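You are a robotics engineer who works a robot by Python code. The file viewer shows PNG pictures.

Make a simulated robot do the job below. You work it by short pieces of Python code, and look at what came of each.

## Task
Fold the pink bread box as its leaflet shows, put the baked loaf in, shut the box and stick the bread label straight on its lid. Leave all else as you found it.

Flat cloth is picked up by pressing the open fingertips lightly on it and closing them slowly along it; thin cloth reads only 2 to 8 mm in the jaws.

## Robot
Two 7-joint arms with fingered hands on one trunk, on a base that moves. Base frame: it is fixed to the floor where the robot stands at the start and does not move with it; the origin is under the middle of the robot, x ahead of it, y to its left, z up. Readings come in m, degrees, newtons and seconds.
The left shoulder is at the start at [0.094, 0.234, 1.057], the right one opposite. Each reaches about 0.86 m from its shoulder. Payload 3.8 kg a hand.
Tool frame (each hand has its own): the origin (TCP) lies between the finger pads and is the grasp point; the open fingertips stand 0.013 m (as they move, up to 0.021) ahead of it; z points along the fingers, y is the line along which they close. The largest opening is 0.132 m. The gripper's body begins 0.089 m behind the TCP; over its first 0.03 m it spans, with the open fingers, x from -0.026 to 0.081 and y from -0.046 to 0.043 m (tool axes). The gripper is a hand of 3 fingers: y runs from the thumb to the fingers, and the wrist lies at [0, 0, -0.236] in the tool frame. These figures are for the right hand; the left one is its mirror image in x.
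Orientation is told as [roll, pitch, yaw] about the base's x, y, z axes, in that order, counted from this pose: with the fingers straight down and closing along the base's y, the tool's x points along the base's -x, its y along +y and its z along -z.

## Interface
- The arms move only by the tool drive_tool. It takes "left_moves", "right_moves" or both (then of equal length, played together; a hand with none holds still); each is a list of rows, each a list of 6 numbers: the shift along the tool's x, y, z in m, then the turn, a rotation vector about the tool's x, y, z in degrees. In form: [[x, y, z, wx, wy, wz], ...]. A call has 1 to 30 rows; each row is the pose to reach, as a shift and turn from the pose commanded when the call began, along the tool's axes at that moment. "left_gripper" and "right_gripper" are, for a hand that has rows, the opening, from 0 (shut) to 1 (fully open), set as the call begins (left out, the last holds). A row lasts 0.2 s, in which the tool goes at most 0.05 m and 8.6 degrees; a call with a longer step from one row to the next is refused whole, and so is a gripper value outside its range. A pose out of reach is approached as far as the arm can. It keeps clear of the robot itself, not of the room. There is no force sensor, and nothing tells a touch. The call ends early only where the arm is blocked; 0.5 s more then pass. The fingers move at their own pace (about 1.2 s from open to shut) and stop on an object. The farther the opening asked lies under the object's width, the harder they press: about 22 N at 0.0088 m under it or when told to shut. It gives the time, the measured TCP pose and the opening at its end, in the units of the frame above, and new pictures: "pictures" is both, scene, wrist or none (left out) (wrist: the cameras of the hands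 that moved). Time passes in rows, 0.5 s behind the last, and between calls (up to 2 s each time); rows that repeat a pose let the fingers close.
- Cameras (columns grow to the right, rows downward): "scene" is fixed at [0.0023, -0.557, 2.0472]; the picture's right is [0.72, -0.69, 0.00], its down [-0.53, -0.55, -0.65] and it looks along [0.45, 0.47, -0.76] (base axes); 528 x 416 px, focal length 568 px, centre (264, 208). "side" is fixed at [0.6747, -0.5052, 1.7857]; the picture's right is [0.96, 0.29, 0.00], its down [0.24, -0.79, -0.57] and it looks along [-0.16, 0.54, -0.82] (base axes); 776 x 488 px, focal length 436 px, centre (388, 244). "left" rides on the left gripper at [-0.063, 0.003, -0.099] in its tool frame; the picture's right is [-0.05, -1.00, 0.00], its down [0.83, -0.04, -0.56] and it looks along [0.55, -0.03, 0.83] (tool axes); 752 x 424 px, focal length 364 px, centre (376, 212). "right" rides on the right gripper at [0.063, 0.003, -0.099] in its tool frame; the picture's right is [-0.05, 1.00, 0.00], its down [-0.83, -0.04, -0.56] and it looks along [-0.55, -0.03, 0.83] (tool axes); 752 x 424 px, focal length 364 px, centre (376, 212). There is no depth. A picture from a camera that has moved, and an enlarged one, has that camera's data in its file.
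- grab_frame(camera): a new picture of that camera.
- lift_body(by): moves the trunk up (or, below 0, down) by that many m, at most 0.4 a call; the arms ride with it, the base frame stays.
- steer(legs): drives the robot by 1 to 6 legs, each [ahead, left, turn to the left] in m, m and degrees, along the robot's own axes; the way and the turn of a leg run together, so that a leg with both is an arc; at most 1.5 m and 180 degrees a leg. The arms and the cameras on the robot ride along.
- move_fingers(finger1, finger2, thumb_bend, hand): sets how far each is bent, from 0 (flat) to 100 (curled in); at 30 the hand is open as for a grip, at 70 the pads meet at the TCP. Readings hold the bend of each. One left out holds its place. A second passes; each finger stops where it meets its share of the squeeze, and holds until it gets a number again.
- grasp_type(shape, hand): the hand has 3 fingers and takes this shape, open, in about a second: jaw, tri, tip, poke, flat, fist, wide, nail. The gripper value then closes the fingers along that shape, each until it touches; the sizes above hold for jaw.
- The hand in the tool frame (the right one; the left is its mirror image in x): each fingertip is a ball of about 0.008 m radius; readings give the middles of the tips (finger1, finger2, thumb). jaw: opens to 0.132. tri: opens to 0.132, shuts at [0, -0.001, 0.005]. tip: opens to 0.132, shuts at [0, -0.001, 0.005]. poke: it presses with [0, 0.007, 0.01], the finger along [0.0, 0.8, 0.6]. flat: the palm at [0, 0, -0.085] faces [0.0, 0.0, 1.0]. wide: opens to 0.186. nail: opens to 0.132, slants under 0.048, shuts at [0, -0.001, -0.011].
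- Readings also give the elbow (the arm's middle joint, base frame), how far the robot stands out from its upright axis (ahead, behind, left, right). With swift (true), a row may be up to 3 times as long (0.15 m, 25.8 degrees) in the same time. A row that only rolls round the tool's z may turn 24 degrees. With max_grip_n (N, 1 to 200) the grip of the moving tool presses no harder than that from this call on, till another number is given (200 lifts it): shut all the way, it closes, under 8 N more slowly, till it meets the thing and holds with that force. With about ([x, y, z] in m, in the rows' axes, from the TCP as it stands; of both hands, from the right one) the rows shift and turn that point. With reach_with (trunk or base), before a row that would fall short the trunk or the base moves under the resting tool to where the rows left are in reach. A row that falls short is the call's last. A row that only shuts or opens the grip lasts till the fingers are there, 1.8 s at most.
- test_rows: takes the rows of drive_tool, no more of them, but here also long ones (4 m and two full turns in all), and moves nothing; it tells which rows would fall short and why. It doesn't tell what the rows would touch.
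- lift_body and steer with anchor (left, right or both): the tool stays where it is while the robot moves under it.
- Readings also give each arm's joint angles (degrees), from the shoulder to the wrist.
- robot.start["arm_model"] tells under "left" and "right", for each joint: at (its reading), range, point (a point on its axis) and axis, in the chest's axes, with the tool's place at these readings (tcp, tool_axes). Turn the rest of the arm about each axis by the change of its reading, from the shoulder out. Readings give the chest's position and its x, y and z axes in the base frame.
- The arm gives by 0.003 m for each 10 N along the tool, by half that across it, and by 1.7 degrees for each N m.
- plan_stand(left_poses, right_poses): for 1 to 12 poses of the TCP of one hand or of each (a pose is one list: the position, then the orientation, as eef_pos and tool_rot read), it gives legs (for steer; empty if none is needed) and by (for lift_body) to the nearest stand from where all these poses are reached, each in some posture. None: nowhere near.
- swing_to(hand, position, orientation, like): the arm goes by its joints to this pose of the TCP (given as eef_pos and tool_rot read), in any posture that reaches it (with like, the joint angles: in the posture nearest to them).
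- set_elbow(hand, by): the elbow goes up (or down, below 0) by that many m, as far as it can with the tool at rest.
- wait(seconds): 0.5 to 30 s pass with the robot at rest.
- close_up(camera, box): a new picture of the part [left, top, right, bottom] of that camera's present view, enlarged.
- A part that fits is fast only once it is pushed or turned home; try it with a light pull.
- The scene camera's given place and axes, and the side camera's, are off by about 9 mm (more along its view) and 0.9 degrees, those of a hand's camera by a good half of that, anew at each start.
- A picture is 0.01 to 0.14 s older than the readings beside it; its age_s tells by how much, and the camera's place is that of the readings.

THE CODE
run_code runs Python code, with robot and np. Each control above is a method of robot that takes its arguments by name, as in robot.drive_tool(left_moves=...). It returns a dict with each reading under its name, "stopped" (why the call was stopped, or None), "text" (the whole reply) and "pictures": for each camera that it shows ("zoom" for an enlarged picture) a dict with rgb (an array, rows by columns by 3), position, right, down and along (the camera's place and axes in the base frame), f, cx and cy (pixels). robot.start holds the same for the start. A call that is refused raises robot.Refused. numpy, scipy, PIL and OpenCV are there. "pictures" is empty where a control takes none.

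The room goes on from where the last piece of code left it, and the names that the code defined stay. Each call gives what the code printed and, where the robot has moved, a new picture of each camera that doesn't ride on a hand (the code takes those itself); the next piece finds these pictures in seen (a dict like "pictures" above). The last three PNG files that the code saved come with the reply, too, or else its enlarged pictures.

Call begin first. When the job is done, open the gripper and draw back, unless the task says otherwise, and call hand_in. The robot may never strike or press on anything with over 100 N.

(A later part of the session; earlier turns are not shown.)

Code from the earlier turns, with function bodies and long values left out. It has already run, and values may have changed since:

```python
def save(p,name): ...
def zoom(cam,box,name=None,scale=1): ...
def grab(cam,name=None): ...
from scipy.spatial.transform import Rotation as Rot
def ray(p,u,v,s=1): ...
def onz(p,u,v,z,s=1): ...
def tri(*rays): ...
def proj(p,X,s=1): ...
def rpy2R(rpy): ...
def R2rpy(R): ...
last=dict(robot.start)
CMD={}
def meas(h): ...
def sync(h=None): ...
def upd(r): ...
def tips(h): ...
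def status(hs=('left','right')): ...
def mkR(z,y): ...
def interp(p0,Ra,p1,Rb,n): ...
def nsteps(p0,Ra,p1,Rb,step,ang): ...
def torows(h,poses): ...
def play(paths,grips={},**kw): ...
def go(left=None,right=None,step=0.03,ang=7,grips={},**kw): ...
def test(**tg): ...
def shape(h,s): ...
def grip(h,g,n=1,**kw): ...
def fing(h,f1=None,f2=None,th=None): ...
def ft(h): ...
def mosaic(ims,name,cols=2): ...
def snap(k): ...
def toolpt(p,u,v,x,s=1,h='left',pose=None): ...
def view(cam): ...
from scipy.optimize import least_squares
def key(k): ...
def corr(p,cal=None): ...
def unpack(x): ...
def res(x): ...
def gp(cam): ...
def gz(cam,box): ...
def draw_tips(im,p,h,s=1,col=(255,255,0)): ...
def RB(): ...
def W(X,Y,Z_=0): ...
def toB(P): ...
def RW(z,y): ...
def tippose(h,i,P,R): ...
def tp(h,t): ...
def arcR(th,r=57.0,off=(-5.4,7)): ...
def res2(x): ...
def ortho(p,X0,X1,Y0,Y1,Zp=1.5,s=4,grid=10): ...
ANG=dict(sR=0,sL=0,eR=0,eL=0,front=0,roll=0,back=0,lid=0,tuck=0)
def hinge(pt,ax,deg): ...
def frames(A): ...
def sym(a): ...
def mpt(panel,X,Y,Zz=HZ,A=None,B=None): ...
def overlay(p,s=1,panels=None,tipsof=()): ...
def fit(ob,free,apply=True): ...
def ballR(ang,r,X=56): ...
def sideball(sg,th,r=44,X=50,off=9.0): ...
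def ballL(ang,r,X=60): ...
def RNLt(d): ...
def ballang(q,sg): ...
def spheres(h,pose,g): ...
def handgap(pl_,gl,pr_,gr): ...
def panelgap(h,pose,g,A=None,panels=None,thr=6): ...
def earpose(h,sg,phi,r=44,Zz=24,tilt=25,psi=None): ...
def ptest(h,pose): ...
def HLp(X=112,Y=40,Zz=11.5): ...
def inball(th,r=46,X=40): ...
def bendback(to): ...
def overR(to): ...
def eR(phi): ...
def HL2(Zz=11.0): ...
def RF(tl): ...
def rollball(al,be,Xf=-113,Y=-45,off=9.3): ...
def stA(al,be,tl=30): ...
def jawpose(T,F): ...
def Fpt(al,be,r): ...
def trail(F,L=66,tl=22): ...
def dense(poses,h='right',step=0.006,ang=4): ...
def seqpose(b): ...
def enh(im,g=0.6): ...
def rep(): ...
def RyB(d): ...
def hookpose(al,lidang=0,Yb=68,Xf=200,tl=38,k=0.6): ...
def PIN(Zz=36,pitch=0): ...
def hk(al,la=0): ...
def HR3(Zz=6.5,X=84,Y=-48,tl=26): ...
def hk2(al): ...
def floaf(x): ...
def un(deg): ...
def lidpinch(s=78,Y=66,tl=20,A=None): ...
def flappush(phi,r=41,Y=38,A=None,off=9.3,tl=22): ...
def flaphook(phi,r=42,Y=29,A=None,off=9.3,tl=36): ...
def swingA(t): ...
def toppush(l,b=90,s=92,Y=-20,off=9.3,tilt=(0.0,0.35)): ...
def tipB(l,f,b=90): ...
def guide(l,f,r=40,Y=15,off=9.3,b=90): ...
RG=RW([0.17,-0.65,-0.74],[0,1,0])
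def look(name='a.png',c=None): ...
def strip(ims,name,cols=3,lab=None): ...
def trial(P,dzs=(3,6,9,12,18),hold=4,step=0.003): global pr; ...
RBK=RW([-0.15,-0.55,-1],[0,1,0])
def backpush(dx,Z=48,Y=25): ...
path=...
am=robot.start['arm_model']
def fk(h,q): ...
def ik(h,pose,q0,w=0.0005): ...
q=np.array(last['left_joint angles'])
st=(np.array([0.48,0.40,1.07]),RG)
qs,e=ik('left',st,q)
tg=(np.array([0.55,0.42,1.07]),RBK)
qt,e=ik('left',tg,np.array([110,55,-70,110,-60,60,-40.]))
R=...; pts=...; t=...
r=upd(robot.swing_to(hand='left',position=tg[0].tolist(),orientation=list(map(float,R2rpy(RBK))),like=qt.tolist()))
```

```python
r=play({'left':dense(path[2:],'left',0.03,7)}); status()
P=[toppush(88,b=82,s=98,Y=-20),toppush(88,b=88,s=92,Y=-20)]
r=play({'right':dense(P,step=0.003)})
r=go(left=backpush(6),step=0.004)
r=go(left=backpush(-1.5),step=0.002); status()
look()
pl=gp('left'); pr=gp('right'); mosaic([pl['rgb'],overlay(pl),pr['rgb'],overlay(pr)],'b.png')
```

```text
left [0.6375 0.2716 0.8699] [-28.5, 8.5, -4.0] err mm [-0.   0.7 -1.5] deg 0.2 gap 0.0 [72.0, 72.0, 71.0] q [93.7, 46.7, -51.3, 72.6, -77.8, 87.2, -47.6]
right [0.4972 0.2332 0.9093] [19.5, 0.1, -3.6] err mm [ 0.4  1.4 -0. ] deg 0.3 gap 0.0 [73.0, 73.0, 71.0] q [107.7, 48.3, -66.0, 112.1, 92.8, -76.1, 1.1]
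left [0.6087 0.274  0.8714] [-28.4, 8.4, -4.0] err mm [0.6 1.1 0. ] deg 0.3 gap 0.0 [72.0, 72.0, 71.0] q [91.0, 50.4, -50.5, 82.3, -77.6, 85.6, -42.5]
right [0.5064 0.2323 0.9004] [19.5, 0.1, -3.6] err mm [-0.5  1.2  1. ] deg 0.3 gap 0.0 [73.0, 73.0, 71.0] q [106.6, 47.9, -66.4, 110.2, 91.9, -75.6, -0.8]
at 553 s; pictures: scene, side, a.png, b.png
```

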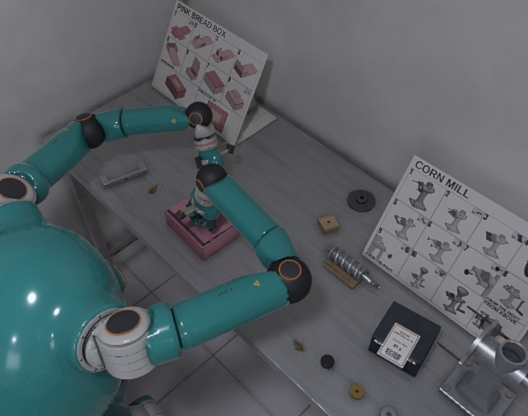

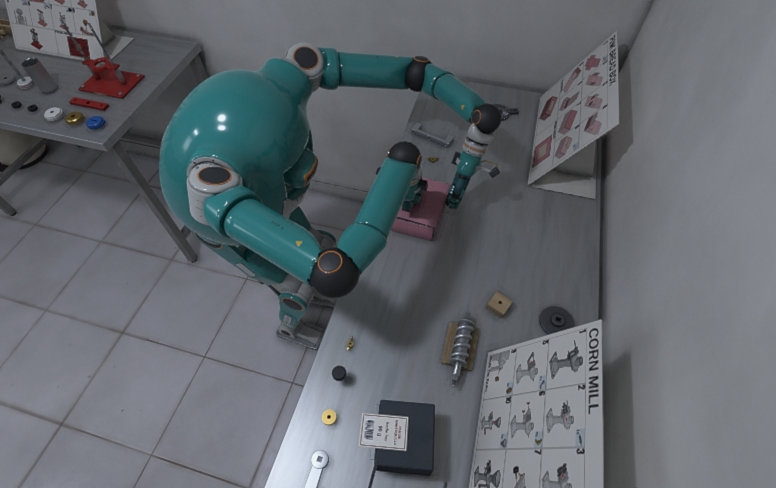

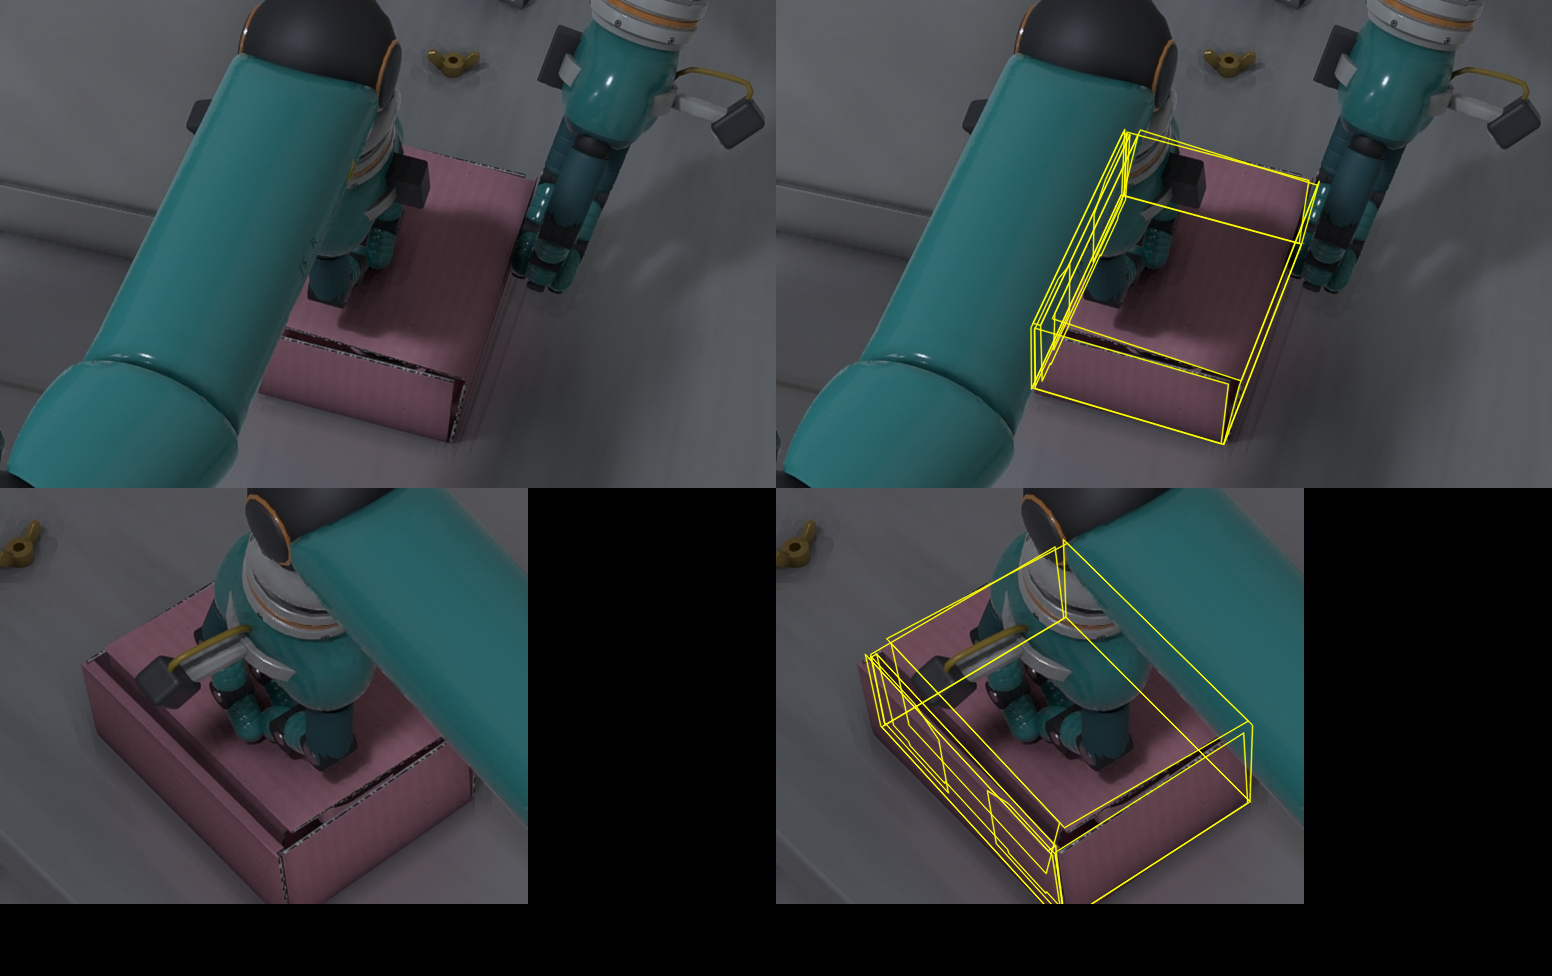

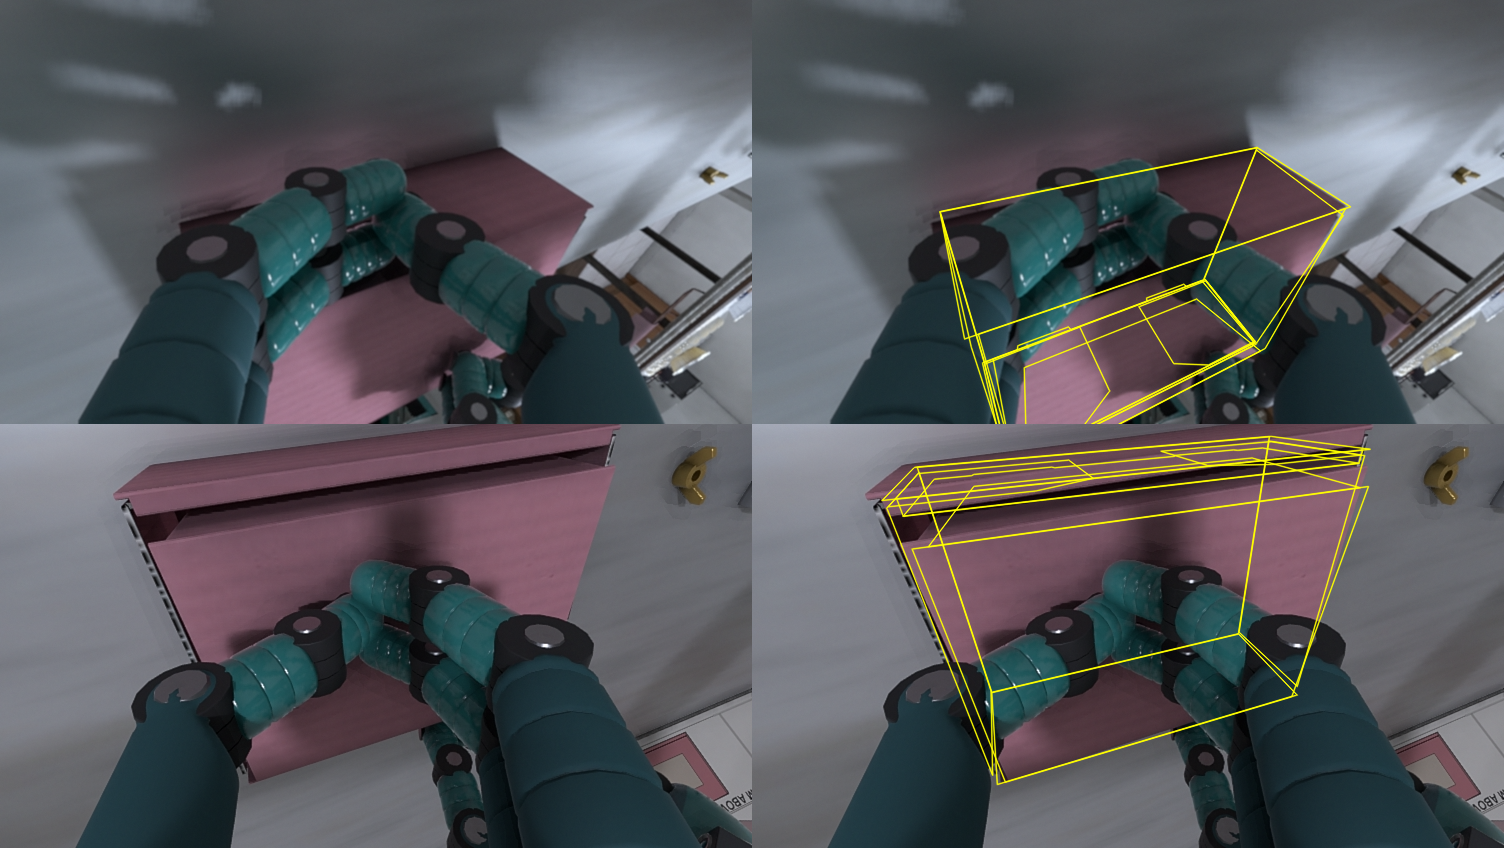

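```python
ob=[(pr,('front',-62.5,-82),(114,71)),(pr,('front',-62.5,82),(621,3)),(pr,('front',-4,-82),(151,41)),(pr,('lid',286,-77.5),(148,119)),(pr,('lid',286,77.5),(614,42)),(pr,('lid',174,-77.5),(249,358))]
fit(ob,['x','y','yaw','back','lid'])
RP=RW([0,-0.45,-1],[1,0,0])
def boxpinch(Z=46,Y=42,X=57): return (W(X,Y,Z+4),RP)
for g in (1.0,0.93):
    print(g,panelgap('left',boxpinch(),g,dict(ANG)),handgap(boxpinch(),g,CMD['right'],0),handgap(boxpinch(),g,toppush(91,s=92),0))
pth=[backpush(15),(backpush(15)[0]+[0,0.03,0.08],RBK),(boxpinch(Z=130,Y=80)[0],RP),boxpinch()]
test(left=pth)
```

```text
{'x': 466.5, 'y': 254.2, 'yaw': -2.0, 'back': 85.5, 'lid': 91.4} res mm [-0.4 -0.1 -1.5  0.6  0.  -0.8 -0.7 -0.1 -0.2  0.5  1.9 -1.2]
1.0 {'front': (2.1, 'th0'), 'strip': (2.1, 'th0'), 'back': (0.5, 'f21'), 'lid': (0.5, 'f21'), 'eL': (4.3, 'th0')} (14.9, 'cam', 'f22') (21.9, 'cam', 'f22')
0.93 {'front': (-1.5, 'th0'), 'strip': (-1.5, 'th0'), 'roll': (3.0, 'th0'), 'back': (-1.9, 'f21'), 'lid': (-1.9, 'f21'), 'eL': (0.7, 'th0')} (14.9, 'cam', 'f22') (21.9, 'cam', 'f22')
every row is in reach
left fingertips at the last pose, as now bent (base frame): [[0.526, 0.283, 0.871], [0.528, 0.305, 0.862], [0.52, 0.295, 0.868]]
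at 553 s; pictures: scene, side
```

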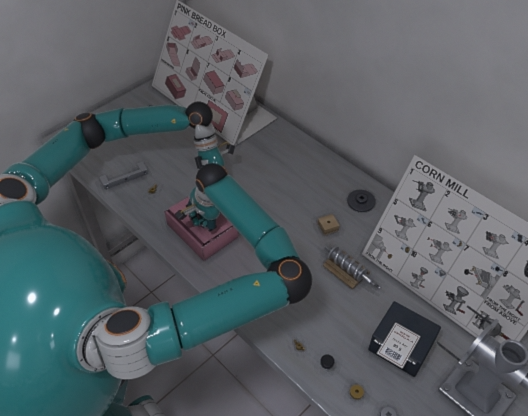

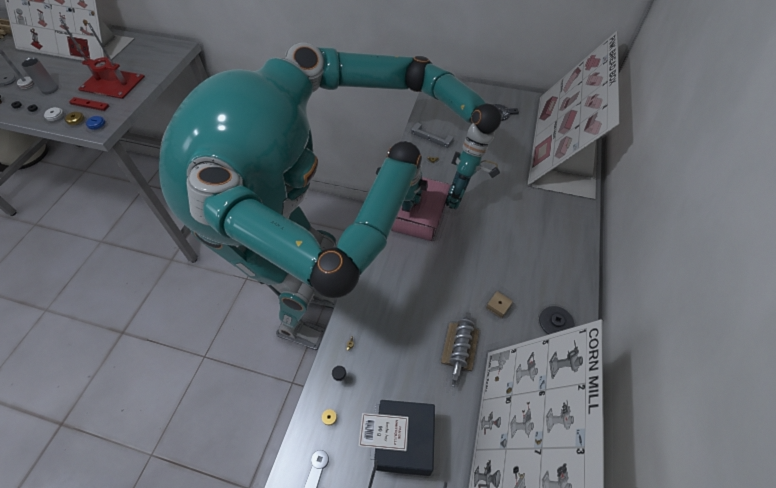

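```python
RP=RW([0,-0.55,-1],[1,0,0])
def boxpinch(Z=46,Y=50,X=56): return (W(X,Y,Z+4),RP)
print(handgap(boxpinch(),1,CMD['right'],0),handgap(boxpinch(),1,toppush(91,s=92),0))
cfr=proj(gp('scene'),W(30,-80,55)); boxF=[int(cfr[0]-30),int(cfr[1]-25),int(cfr[0]+36),int(cfr[1]+25)]
ims=[gz('scene',boxF)['rgb']]
pth=[backpush(20),(backpush(20)[0]+[0,0.03,0.08],RBK),(boxpinch(Z=140,Y=100)[0],RP)]
for q in dense(pth,'left',0.03,7): print(handgap(q,0,CMD['right'],0)[0],panelgap('left',q,0),end='; ')
r=play({'left':dense(pth[:1],'left',0.005,7)}); ims.append(gz('scene',boxF)['rgb'])
r=play({'left':dense(pth[1:],'left',0.02,7)}); status()
p0=CMD['right'][0].copy()
for dz in (4,8,12):
    go(right=(p0+[0,0,dz/1000],None),step=0.002); ims.append(gz('scene',boxF)['rgb'])
strip(ims,'a.png',lab=['push','off',4,8,12])
```

```text
(30.5, 'cam', 'f22') (37.2, 'cam', 'f22')
87.7 {}; 83.7 {}; 84.3 {}; 85.6 {}; 82.2 {}; 79.5 {}; 77.4 {}; 74.1 {}; 70.6 {}; 68.3 {}; 67.2 {}; 67.1 {}; 66.9 {}; 65.1 {}; 64.3 {}; 64.4 {}; 65.7 {}; 67.9 {}; left [0.5248 0.3515 0.9652] [0.5, -28.6, -92.7] err mm [-1.2 -0.6  0.7] deg 0.6 gap 0.0 [72.0, 72.0, 71.0] q [81.1, 70.8, -30.6, 111.9, -72.8, 88.2, -121.8]
right [0.5063 0.2323 0.9004] [19.5, 0.1, -3.6] err mm [-0.6  1.2  1. ] deg 0.3 gap 0.0 [73.0, 73.0, 71.0] q [106.9, 48.0, -66.3, 110.3, 92.1, -75.8, -0.8]
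at 560 s; pictures: scene, side, a.png
```

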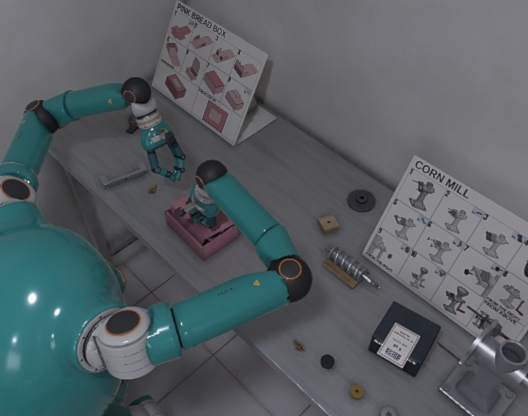

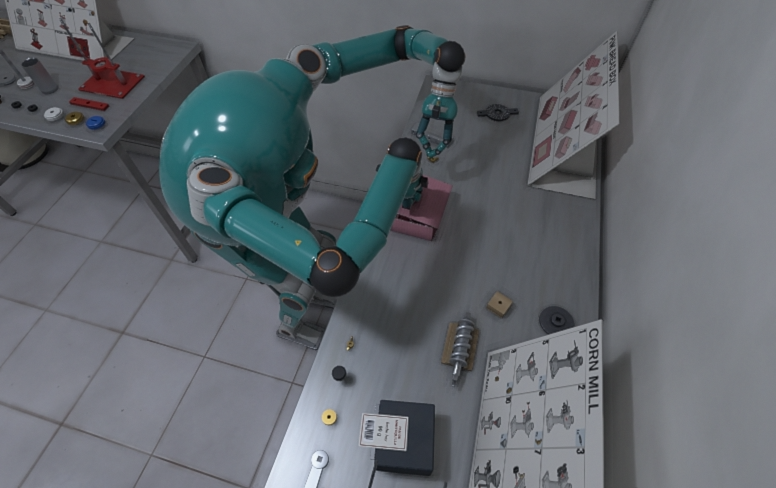

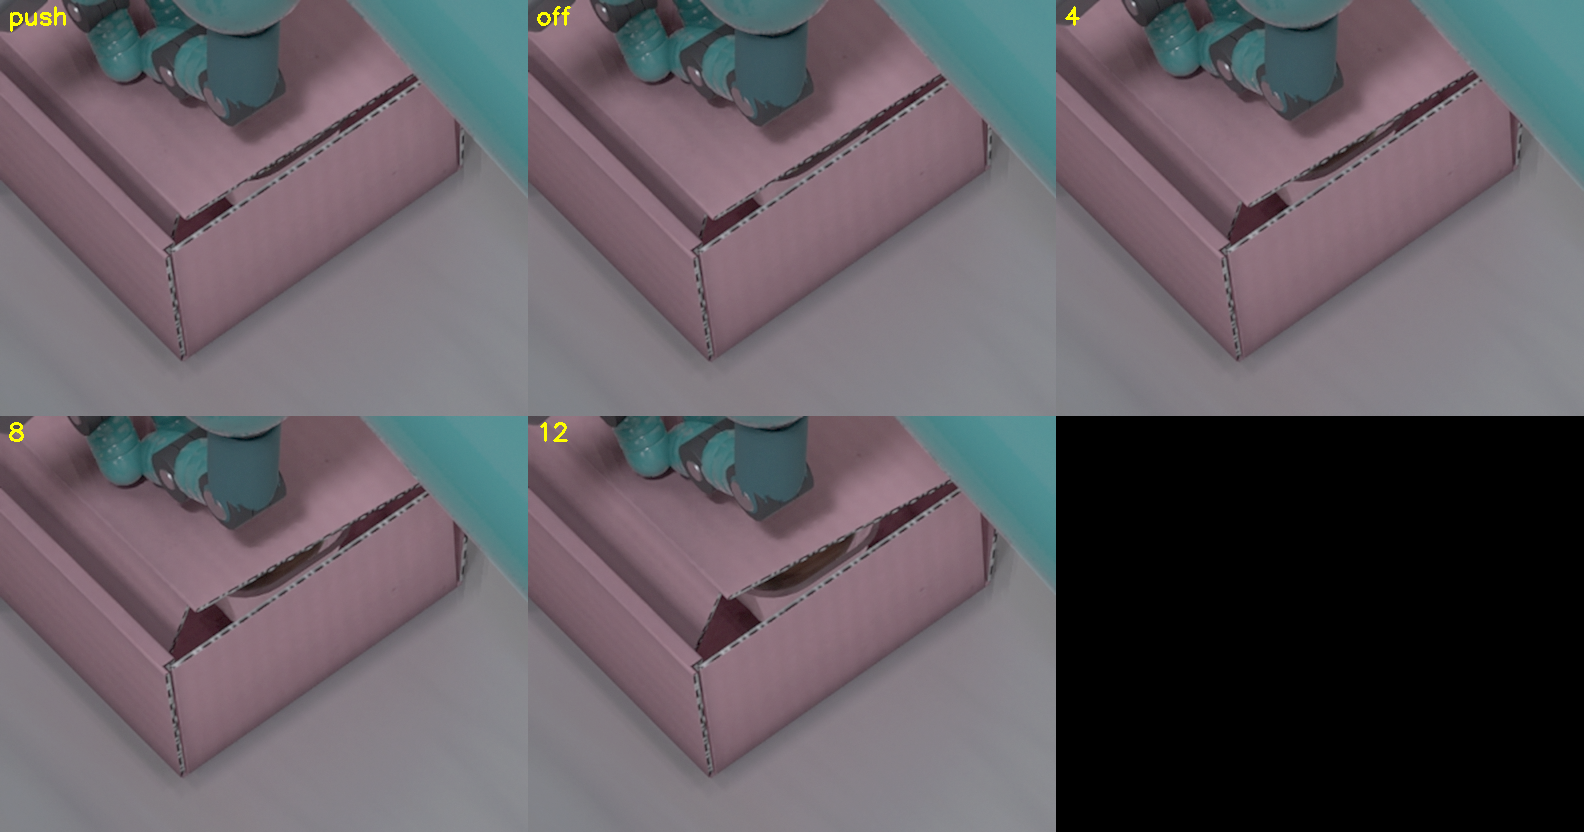

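```python
go(right=(p0,None),step=0.003)
shape('left','wide'); print(last['left_fingertips'],last['left_finger_gap'])
r=grip('left',0.83,4); print(last['left_fingertips'],last['left_finger_gap'])
pl=gp('left'); mosaic([pl['rgb'],overlay(pl)],'b.png')
```

```text
[[-0.0123, 0.0968, -0.0092], [0.0119, 0.0928, -0.0061], [-0.0001, -0.095, -0.0083]] 0.1435
[[-0.0121, 0.0861, -0.0028], [0.0116, 0.0853, -0.0027], [0.0005, -0.0858, -0.0023]] 0.1524
at 563 s; pictures: scene, side, b.png
```

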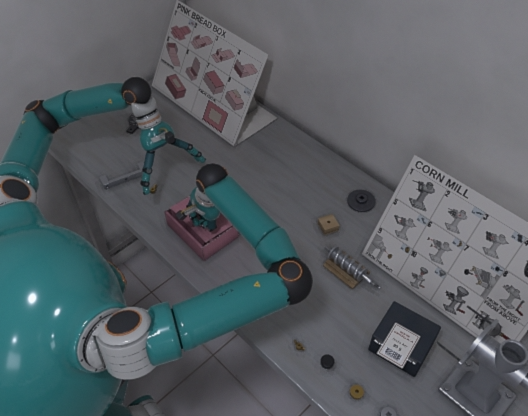

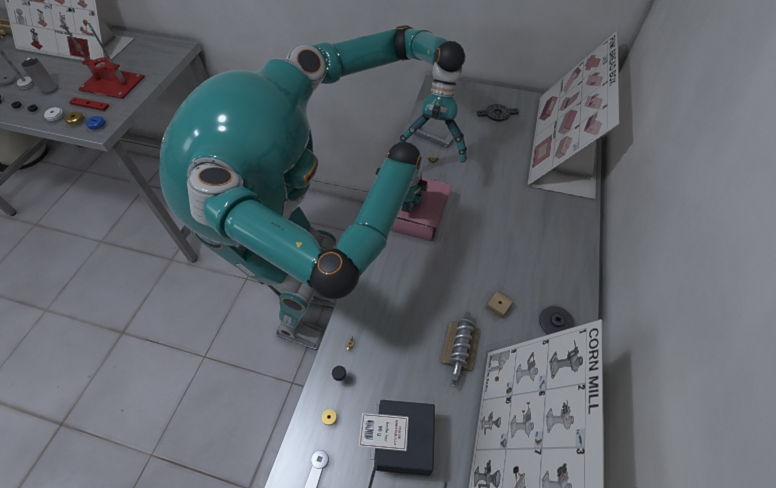

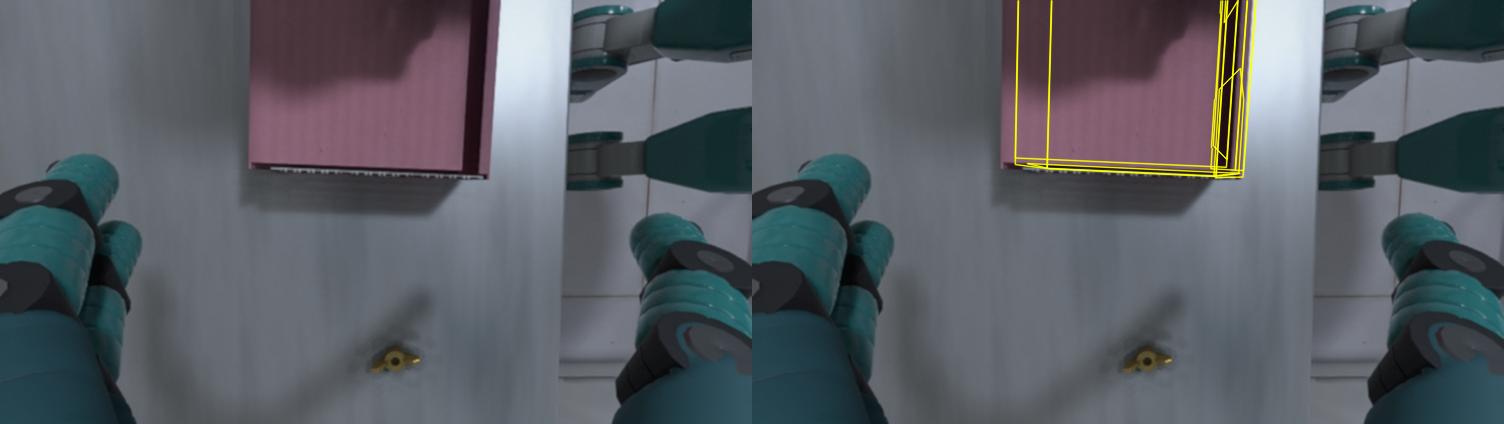

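```python
r=play({'left':dense([(boxpinch(Z=90,Y=65,X=60)[0],RP),boxpinch(X=60)],'left',0.012,7)}); status()
pl0=gp('left')
r=go(left=boxpinch(X=57),step=0.003)
r=grip('left',0.55,4); status(); print(last['left_fingertips'])
look()
pl=gp('left'); pr=gp('right'); mosaic([pl0['rgb'],pl['rgb'],pr['rgb'],overlay(pr)],'b.png')
```

```text
left [0.5285 0.3042 0.8717] [0.3, -28.5, -92.5] err mm [0.2 2.2 1.2] deg 0.5 gap 0.1524 [19.0, 19.0, 16.0] q [75.7, 62.3, -38.4, 113.1, -85.7, 80.4, -120.1]
right [0.5077 0.2309 0.8995] [19.6, 0.0, -3.6] err mm [ 0.8 -0.2  0.1] deg 0.4 gap 0.0 [73.0, 73.0, 71.0] q [106.6, 48.1, -66.0, 110.4, 92.0, -76.0, -0.8]
left [0.5257 0.3042 0.8715] [-0.2, -28.6, -92.5] err mm [0.4 2.1 1. ] deg 0.6 gap 0.1225 [36.0, 36.0, 31.0] q [75.6, 62.4, -38.3, 113.4, -85.3, 80.6, -119.9]
right [0.5076 0.2308 0.8994] [19.6, 0.0, -3.6] err mm [ 0.7 -0.3 -0. ] deg 0.4 gap 0.0 [73.0, 73.0, 71.0] q [106.6, 48.1, -66.0, 110.4, 92.0, -75.9, -0.8]
[[-0.0126, 0.0636, 0.0061], [0.0114, 0.0637, 0.0058], [-0.0004, -0.0717, 0.0051]]
at 568 s; pictures: scene, side, a.png, b.png
```

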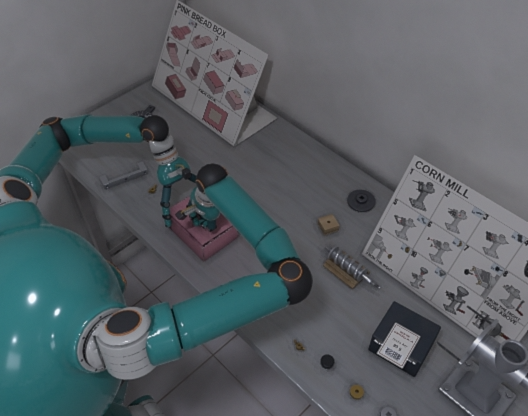

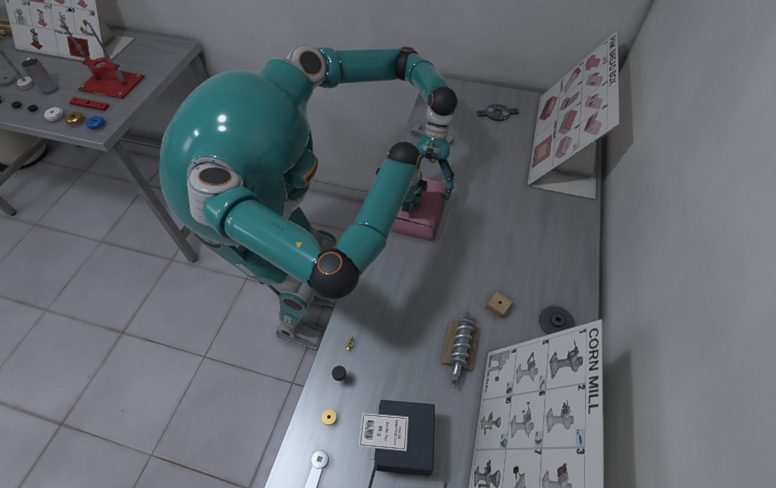

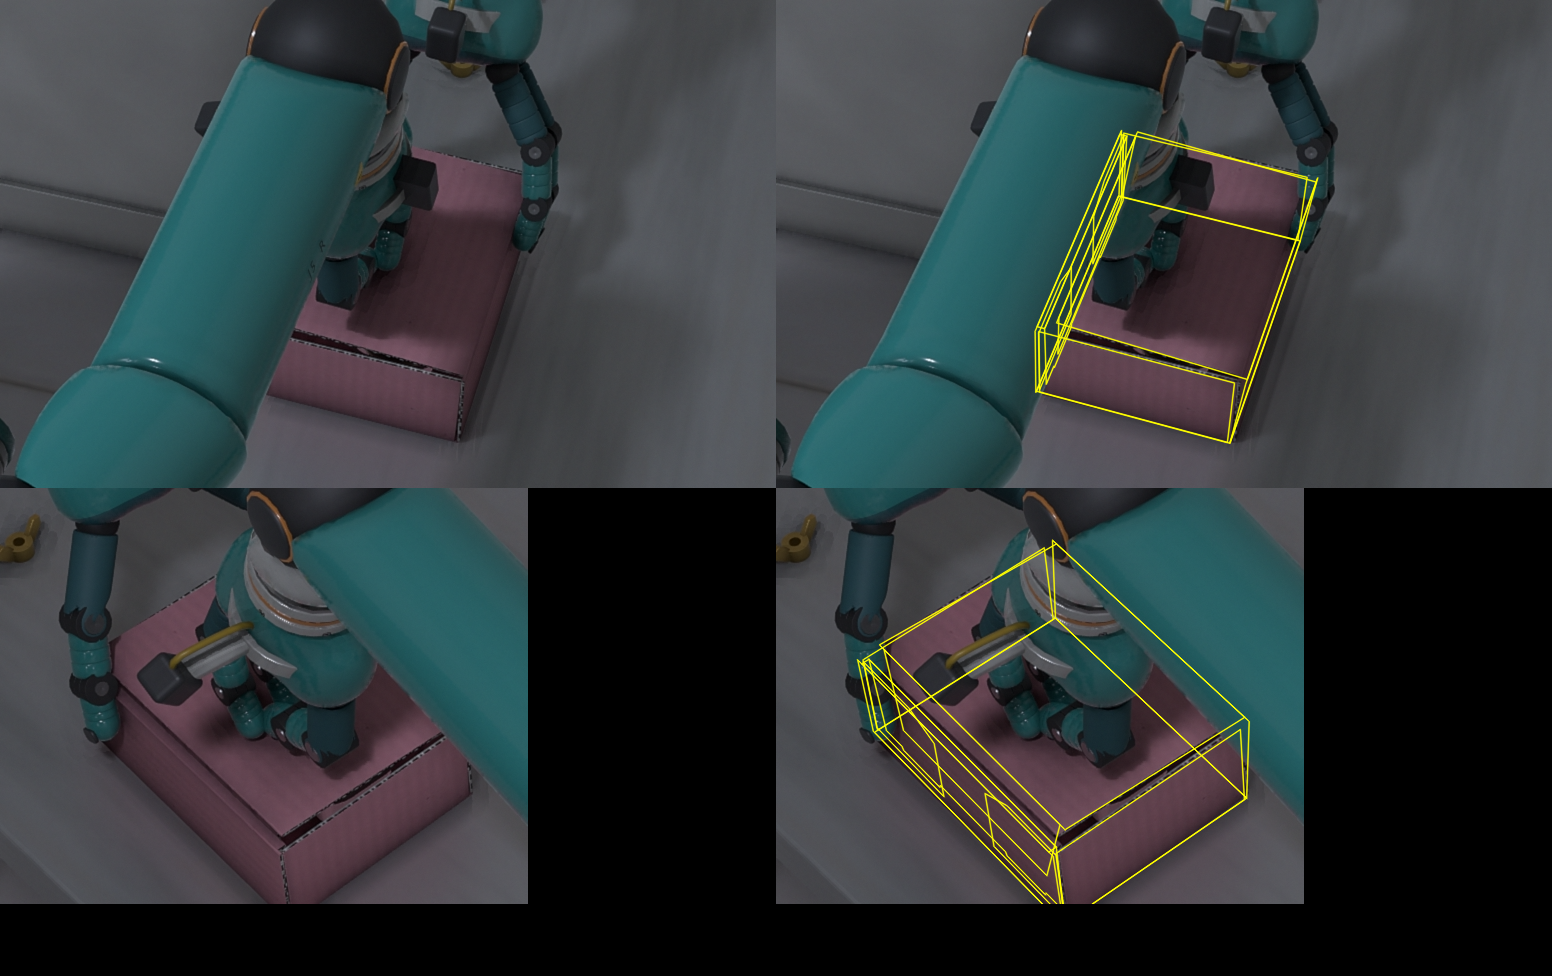

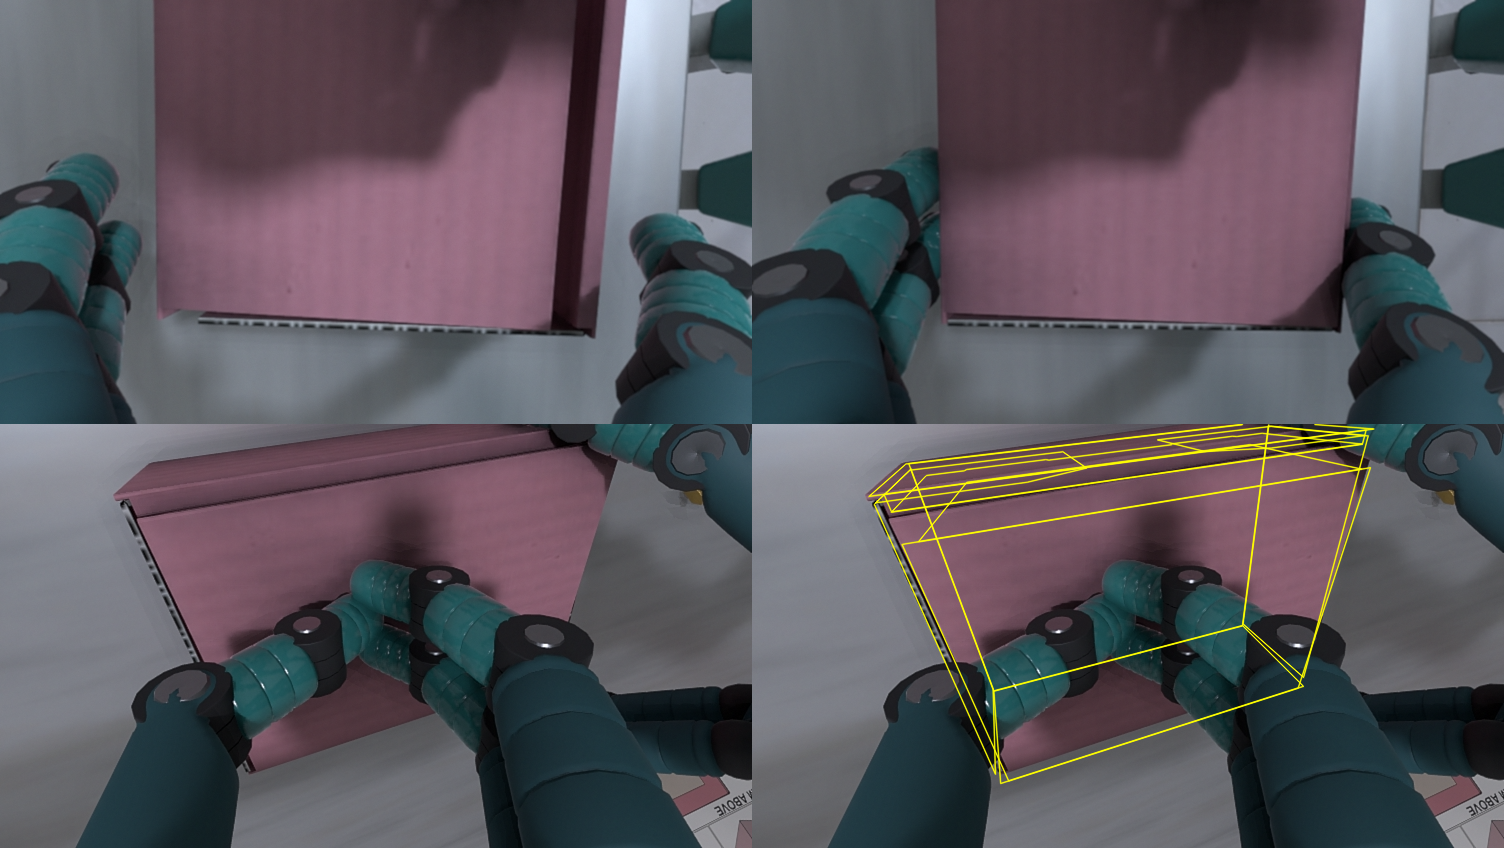

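```python
ims=[gz('scene',boxF)['rgb']]; lab=['pinch']
q=toppush(90.3,b=90,s=92); q=(np.r_[CMD['right'][0][:2]-[0.001,0],q[0][2]],CMD['right'][1]); print(toB(q[0]))
r=play({'right':dense([q],step=0.0015)+[q]*4}); status(); ims.append(gz('scene',boxF)['rgb']); lab.append('pressed')
prp=gp('right')
for dz in (5,13):
    go(right=(q[0]+[0,0,dz/1000],None),step=0.002); ims.append(gz('scene',boxF)['rgb']); lab.append(dz)
pr1=gp('right')
r=grip('left',0.78,4); status(); ims.append(gz('scene',boxF)['rgb']); lab.append('open')
upd(robot.wait(seconds=2)); ims.append(gz('scene',boxF)['rgb']); lab.append('wait')
strip(ims,'a.png',lab=lab)
pl=gp('left'); pr=gp('right'); mosaic([prp['rgb'],pr1['rgb'],pr['rgb'],pl['rgb']],'b.png')
```

```text
[ 40.1834 -21.6885  72.0677]
left [0.525  0.3054 0.8717] [-0.2, -28.4, -92.4] err mm [-0.3  3.3  1.2] deg 0.6 gap 0.1235 [36.0, 36.0, 31.0] q [75.6, 62.5, -38.3, 113.6, -85.4, 80.6, -119.7]
right [0.5054 0.2307 0.8959] [19.5, -0.1, -3.7] err mm [-0.5 -0.4  3.3] deg 0.3 gap 0.0 [73.0, 72.0, 72.0] q [106.1, 48.1, -66.2, 110.6, 91.4, -75.6, -0.8]
left [0.5252 0.3054 0.8714] [0.0, -28.6, -92.5] err mm [-0.1  3.3  0.9] deg 0.5 gap 0.1438 [25.0, 24.0, 23.0] q [75.5, 62.5, -38.2, 113.8, -85.6, 80.4, -119.7]
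right [0.5055 0.2306 0.9044] [19.5, 0.0, -3.7] err mm [-0.4 -0.5 -1.2] deg 0.2 gap 0.0 [73.0, 72.0, 71.0] q [107.0, 48.1, -65.5, 110.6, 92.5, -76.5, -0.5]
at 577 s; pictures: scene, side, a.png, b.png
```

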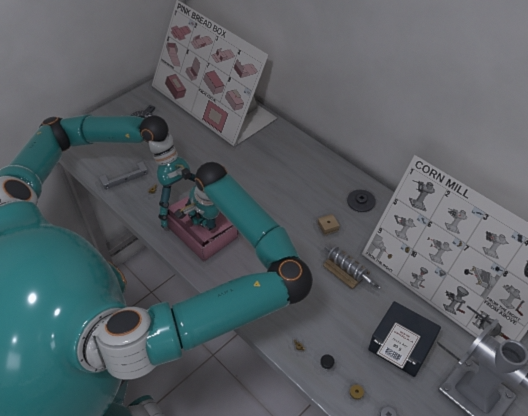

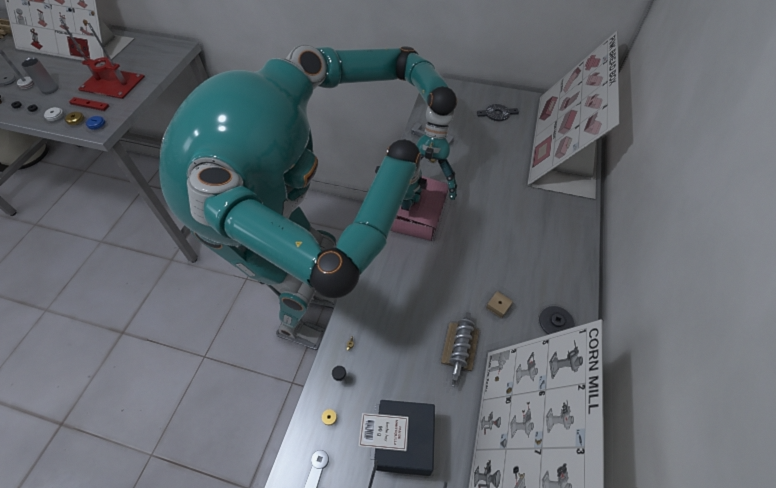

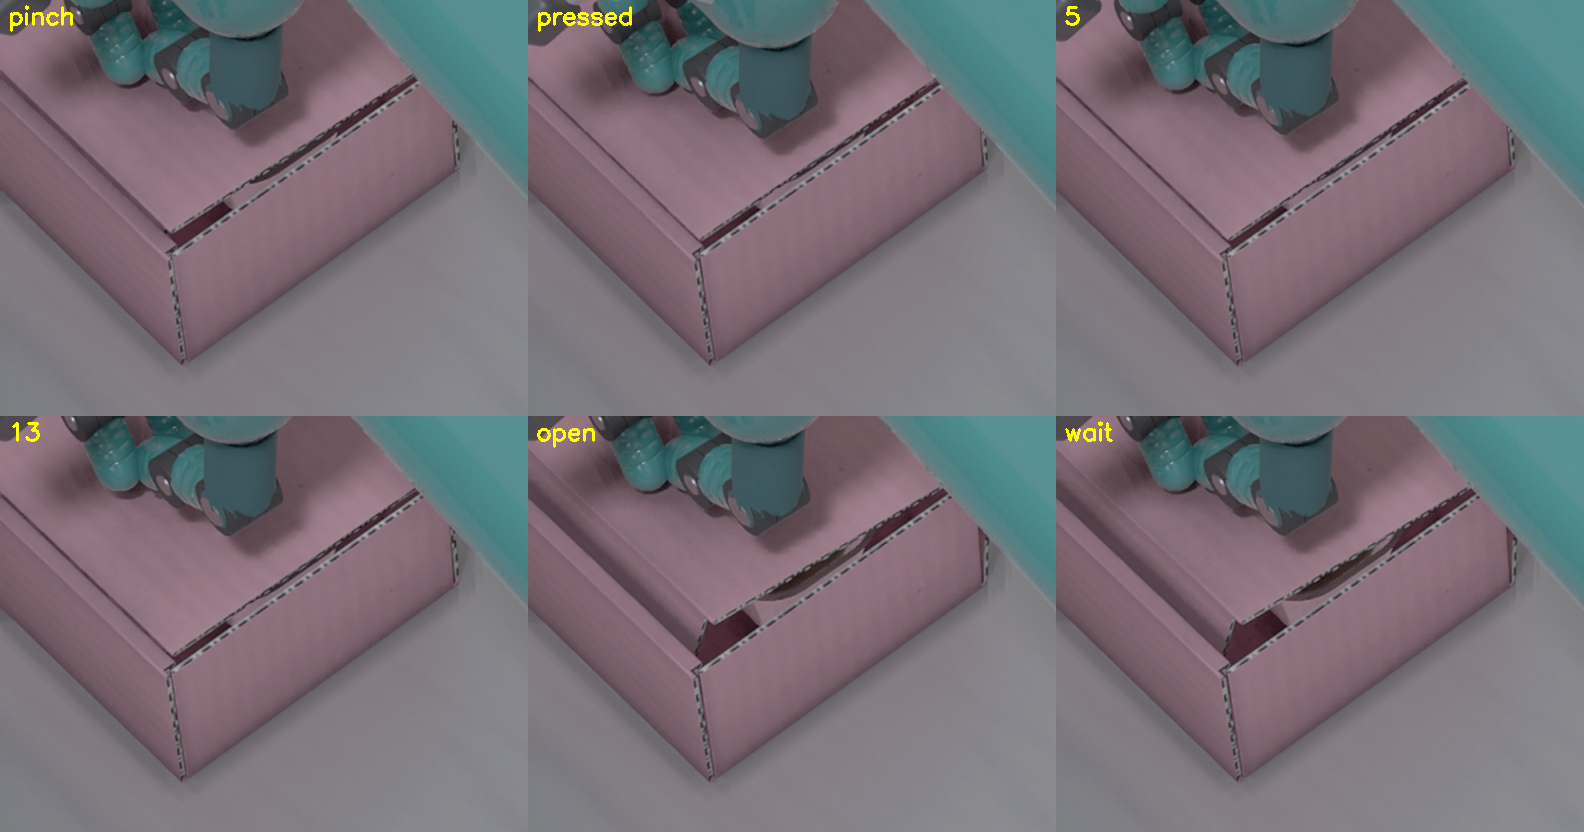

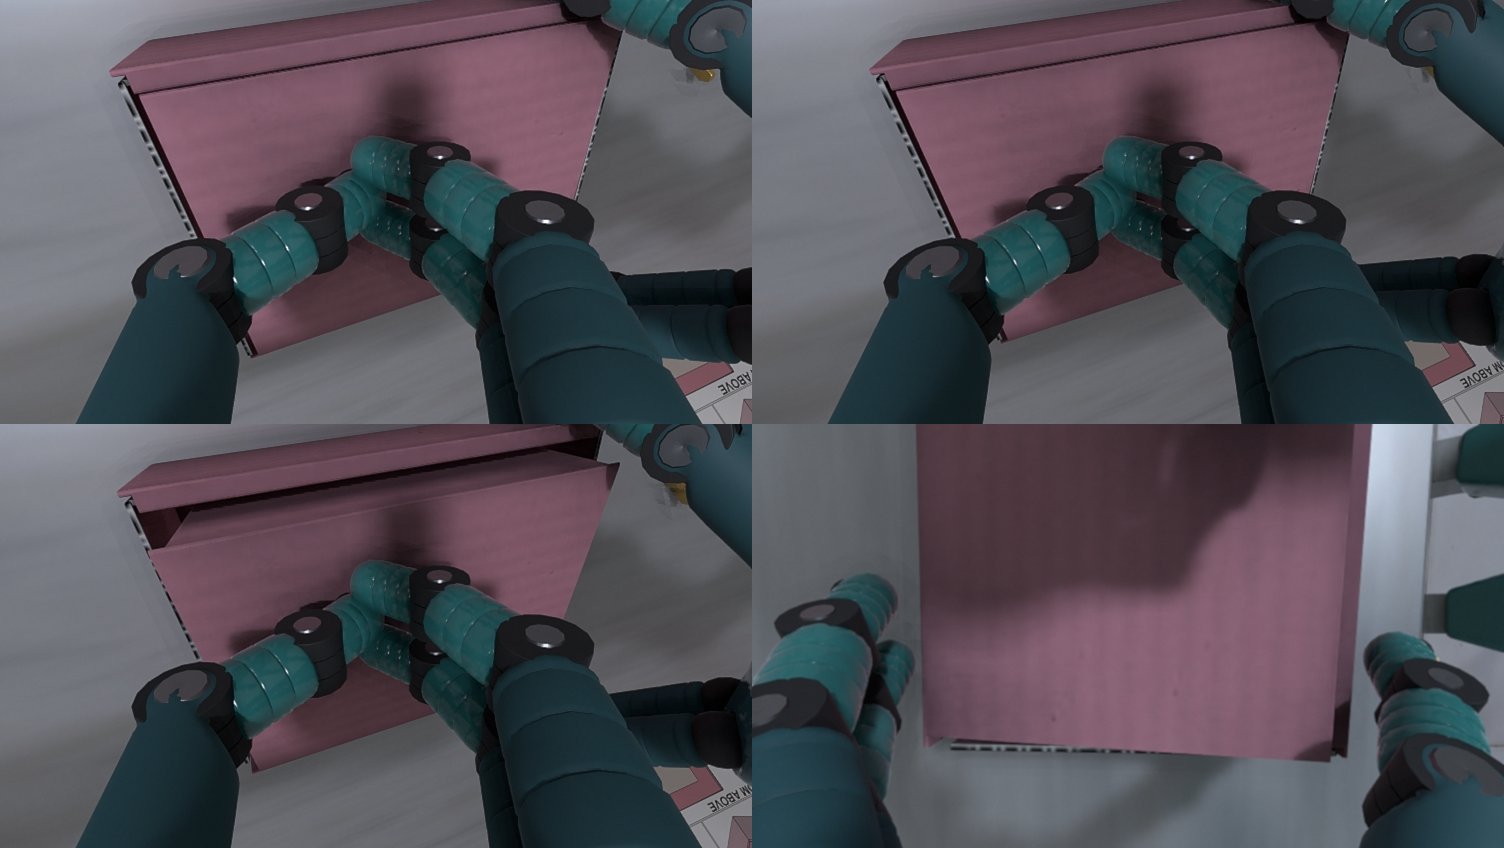

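```python
ims=[]; lab=[]
def shot(l): ims.append(gz('scene',boxF)['rgb']); lab.append(l)
q=(np.r_[CMD['right'][0][:2]-[0.005,0],0.8205+0.0705],CMD['right'][1])
r=play({'right':dense([q],step=0.002)+[q]*2}); status(); shot('pressed')
r=grip('left',0.55,3); status(); shot('pinch')
prp=gp('right'); plp=gp('left')
for dz in (13,):
    go(right=(q[0]+[0,0,dz/1000],None),step=0.002); shot(dz)
pr1=gp('right')
r=grip('left',0.78,3); status(); shot('open')
go(right=(q[0]+[0,0,0.019],None),step=0.002); shot(19)
strip(ims,'a.png',lab=lab)
pl=gp('left'); pr=gp('right'); mosaic([prp['rgb'],plp['rgb'],pr1['rgb'],pr['rgb']],'b.png')
```

```text
left [0.5252 0.3054 0.8714] [0.0, -28.6, -92.5] err mm [-0.1  3.3  0.9] deg 0.5 gap 0.1438 [25.0, 24.0, 23.0] q [75.5, 62.5, -38.2, 113.8, -85.6, 80.4, -119.7]
right [0.5012 0.231  0.8902] [19.5, 0.0, -3.7] err mm [ 0.3 -0.1 -0.8] deg 0.2 gap 0.0 [73.0, 72.0, 71.0] q [105.6, 47.9, -66.3, 111.8, 90.6, -75.5, 0.4]
left [0.5252 0.3055 0.8714] [-0.2, -28.5, -92.4] err mm [-0.1  3.4  0.9] deg 0.6 gap 0.1182 [37.0, 37.0, 32.0] q [75.6, 62.5, -38.3, 113.5, -85.3, 80.6, -119.8]
right [0.5012 0.231  0.8905] [19.5, 0.0, -3.7] err mm [ 0.3 -0.1 -0.5] deg 0.2 gap 0.0 [73.0, 72.0, 71.0] q [105.6, 47.9, -66.3, 111.8, 90.6, -75.5, 0.4]
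left [0.5254 0.3056 0.8713] [0.1, -28.5, -92.5] err mm [0.1 3.5 0.8] deg 0.5 gap 0.1447 [24.0, 24.0, 24.0] q [75.6, 62.6, -38.2, 113.8, -85.5, 80.5, -119.7]
right [0.5005 0.2311 0.9046] [19.5, 0.0, -3.7] err mm [-0.4  0.   0.6] deg 0.2 gap 0.0 [73.0, 72.0, 71.0] q [107.6, 48.5, -66.3, 111.7, 92.6, -75.8, 0.4]
at 586 s; pictures: scene, side, a.png, b.png
```

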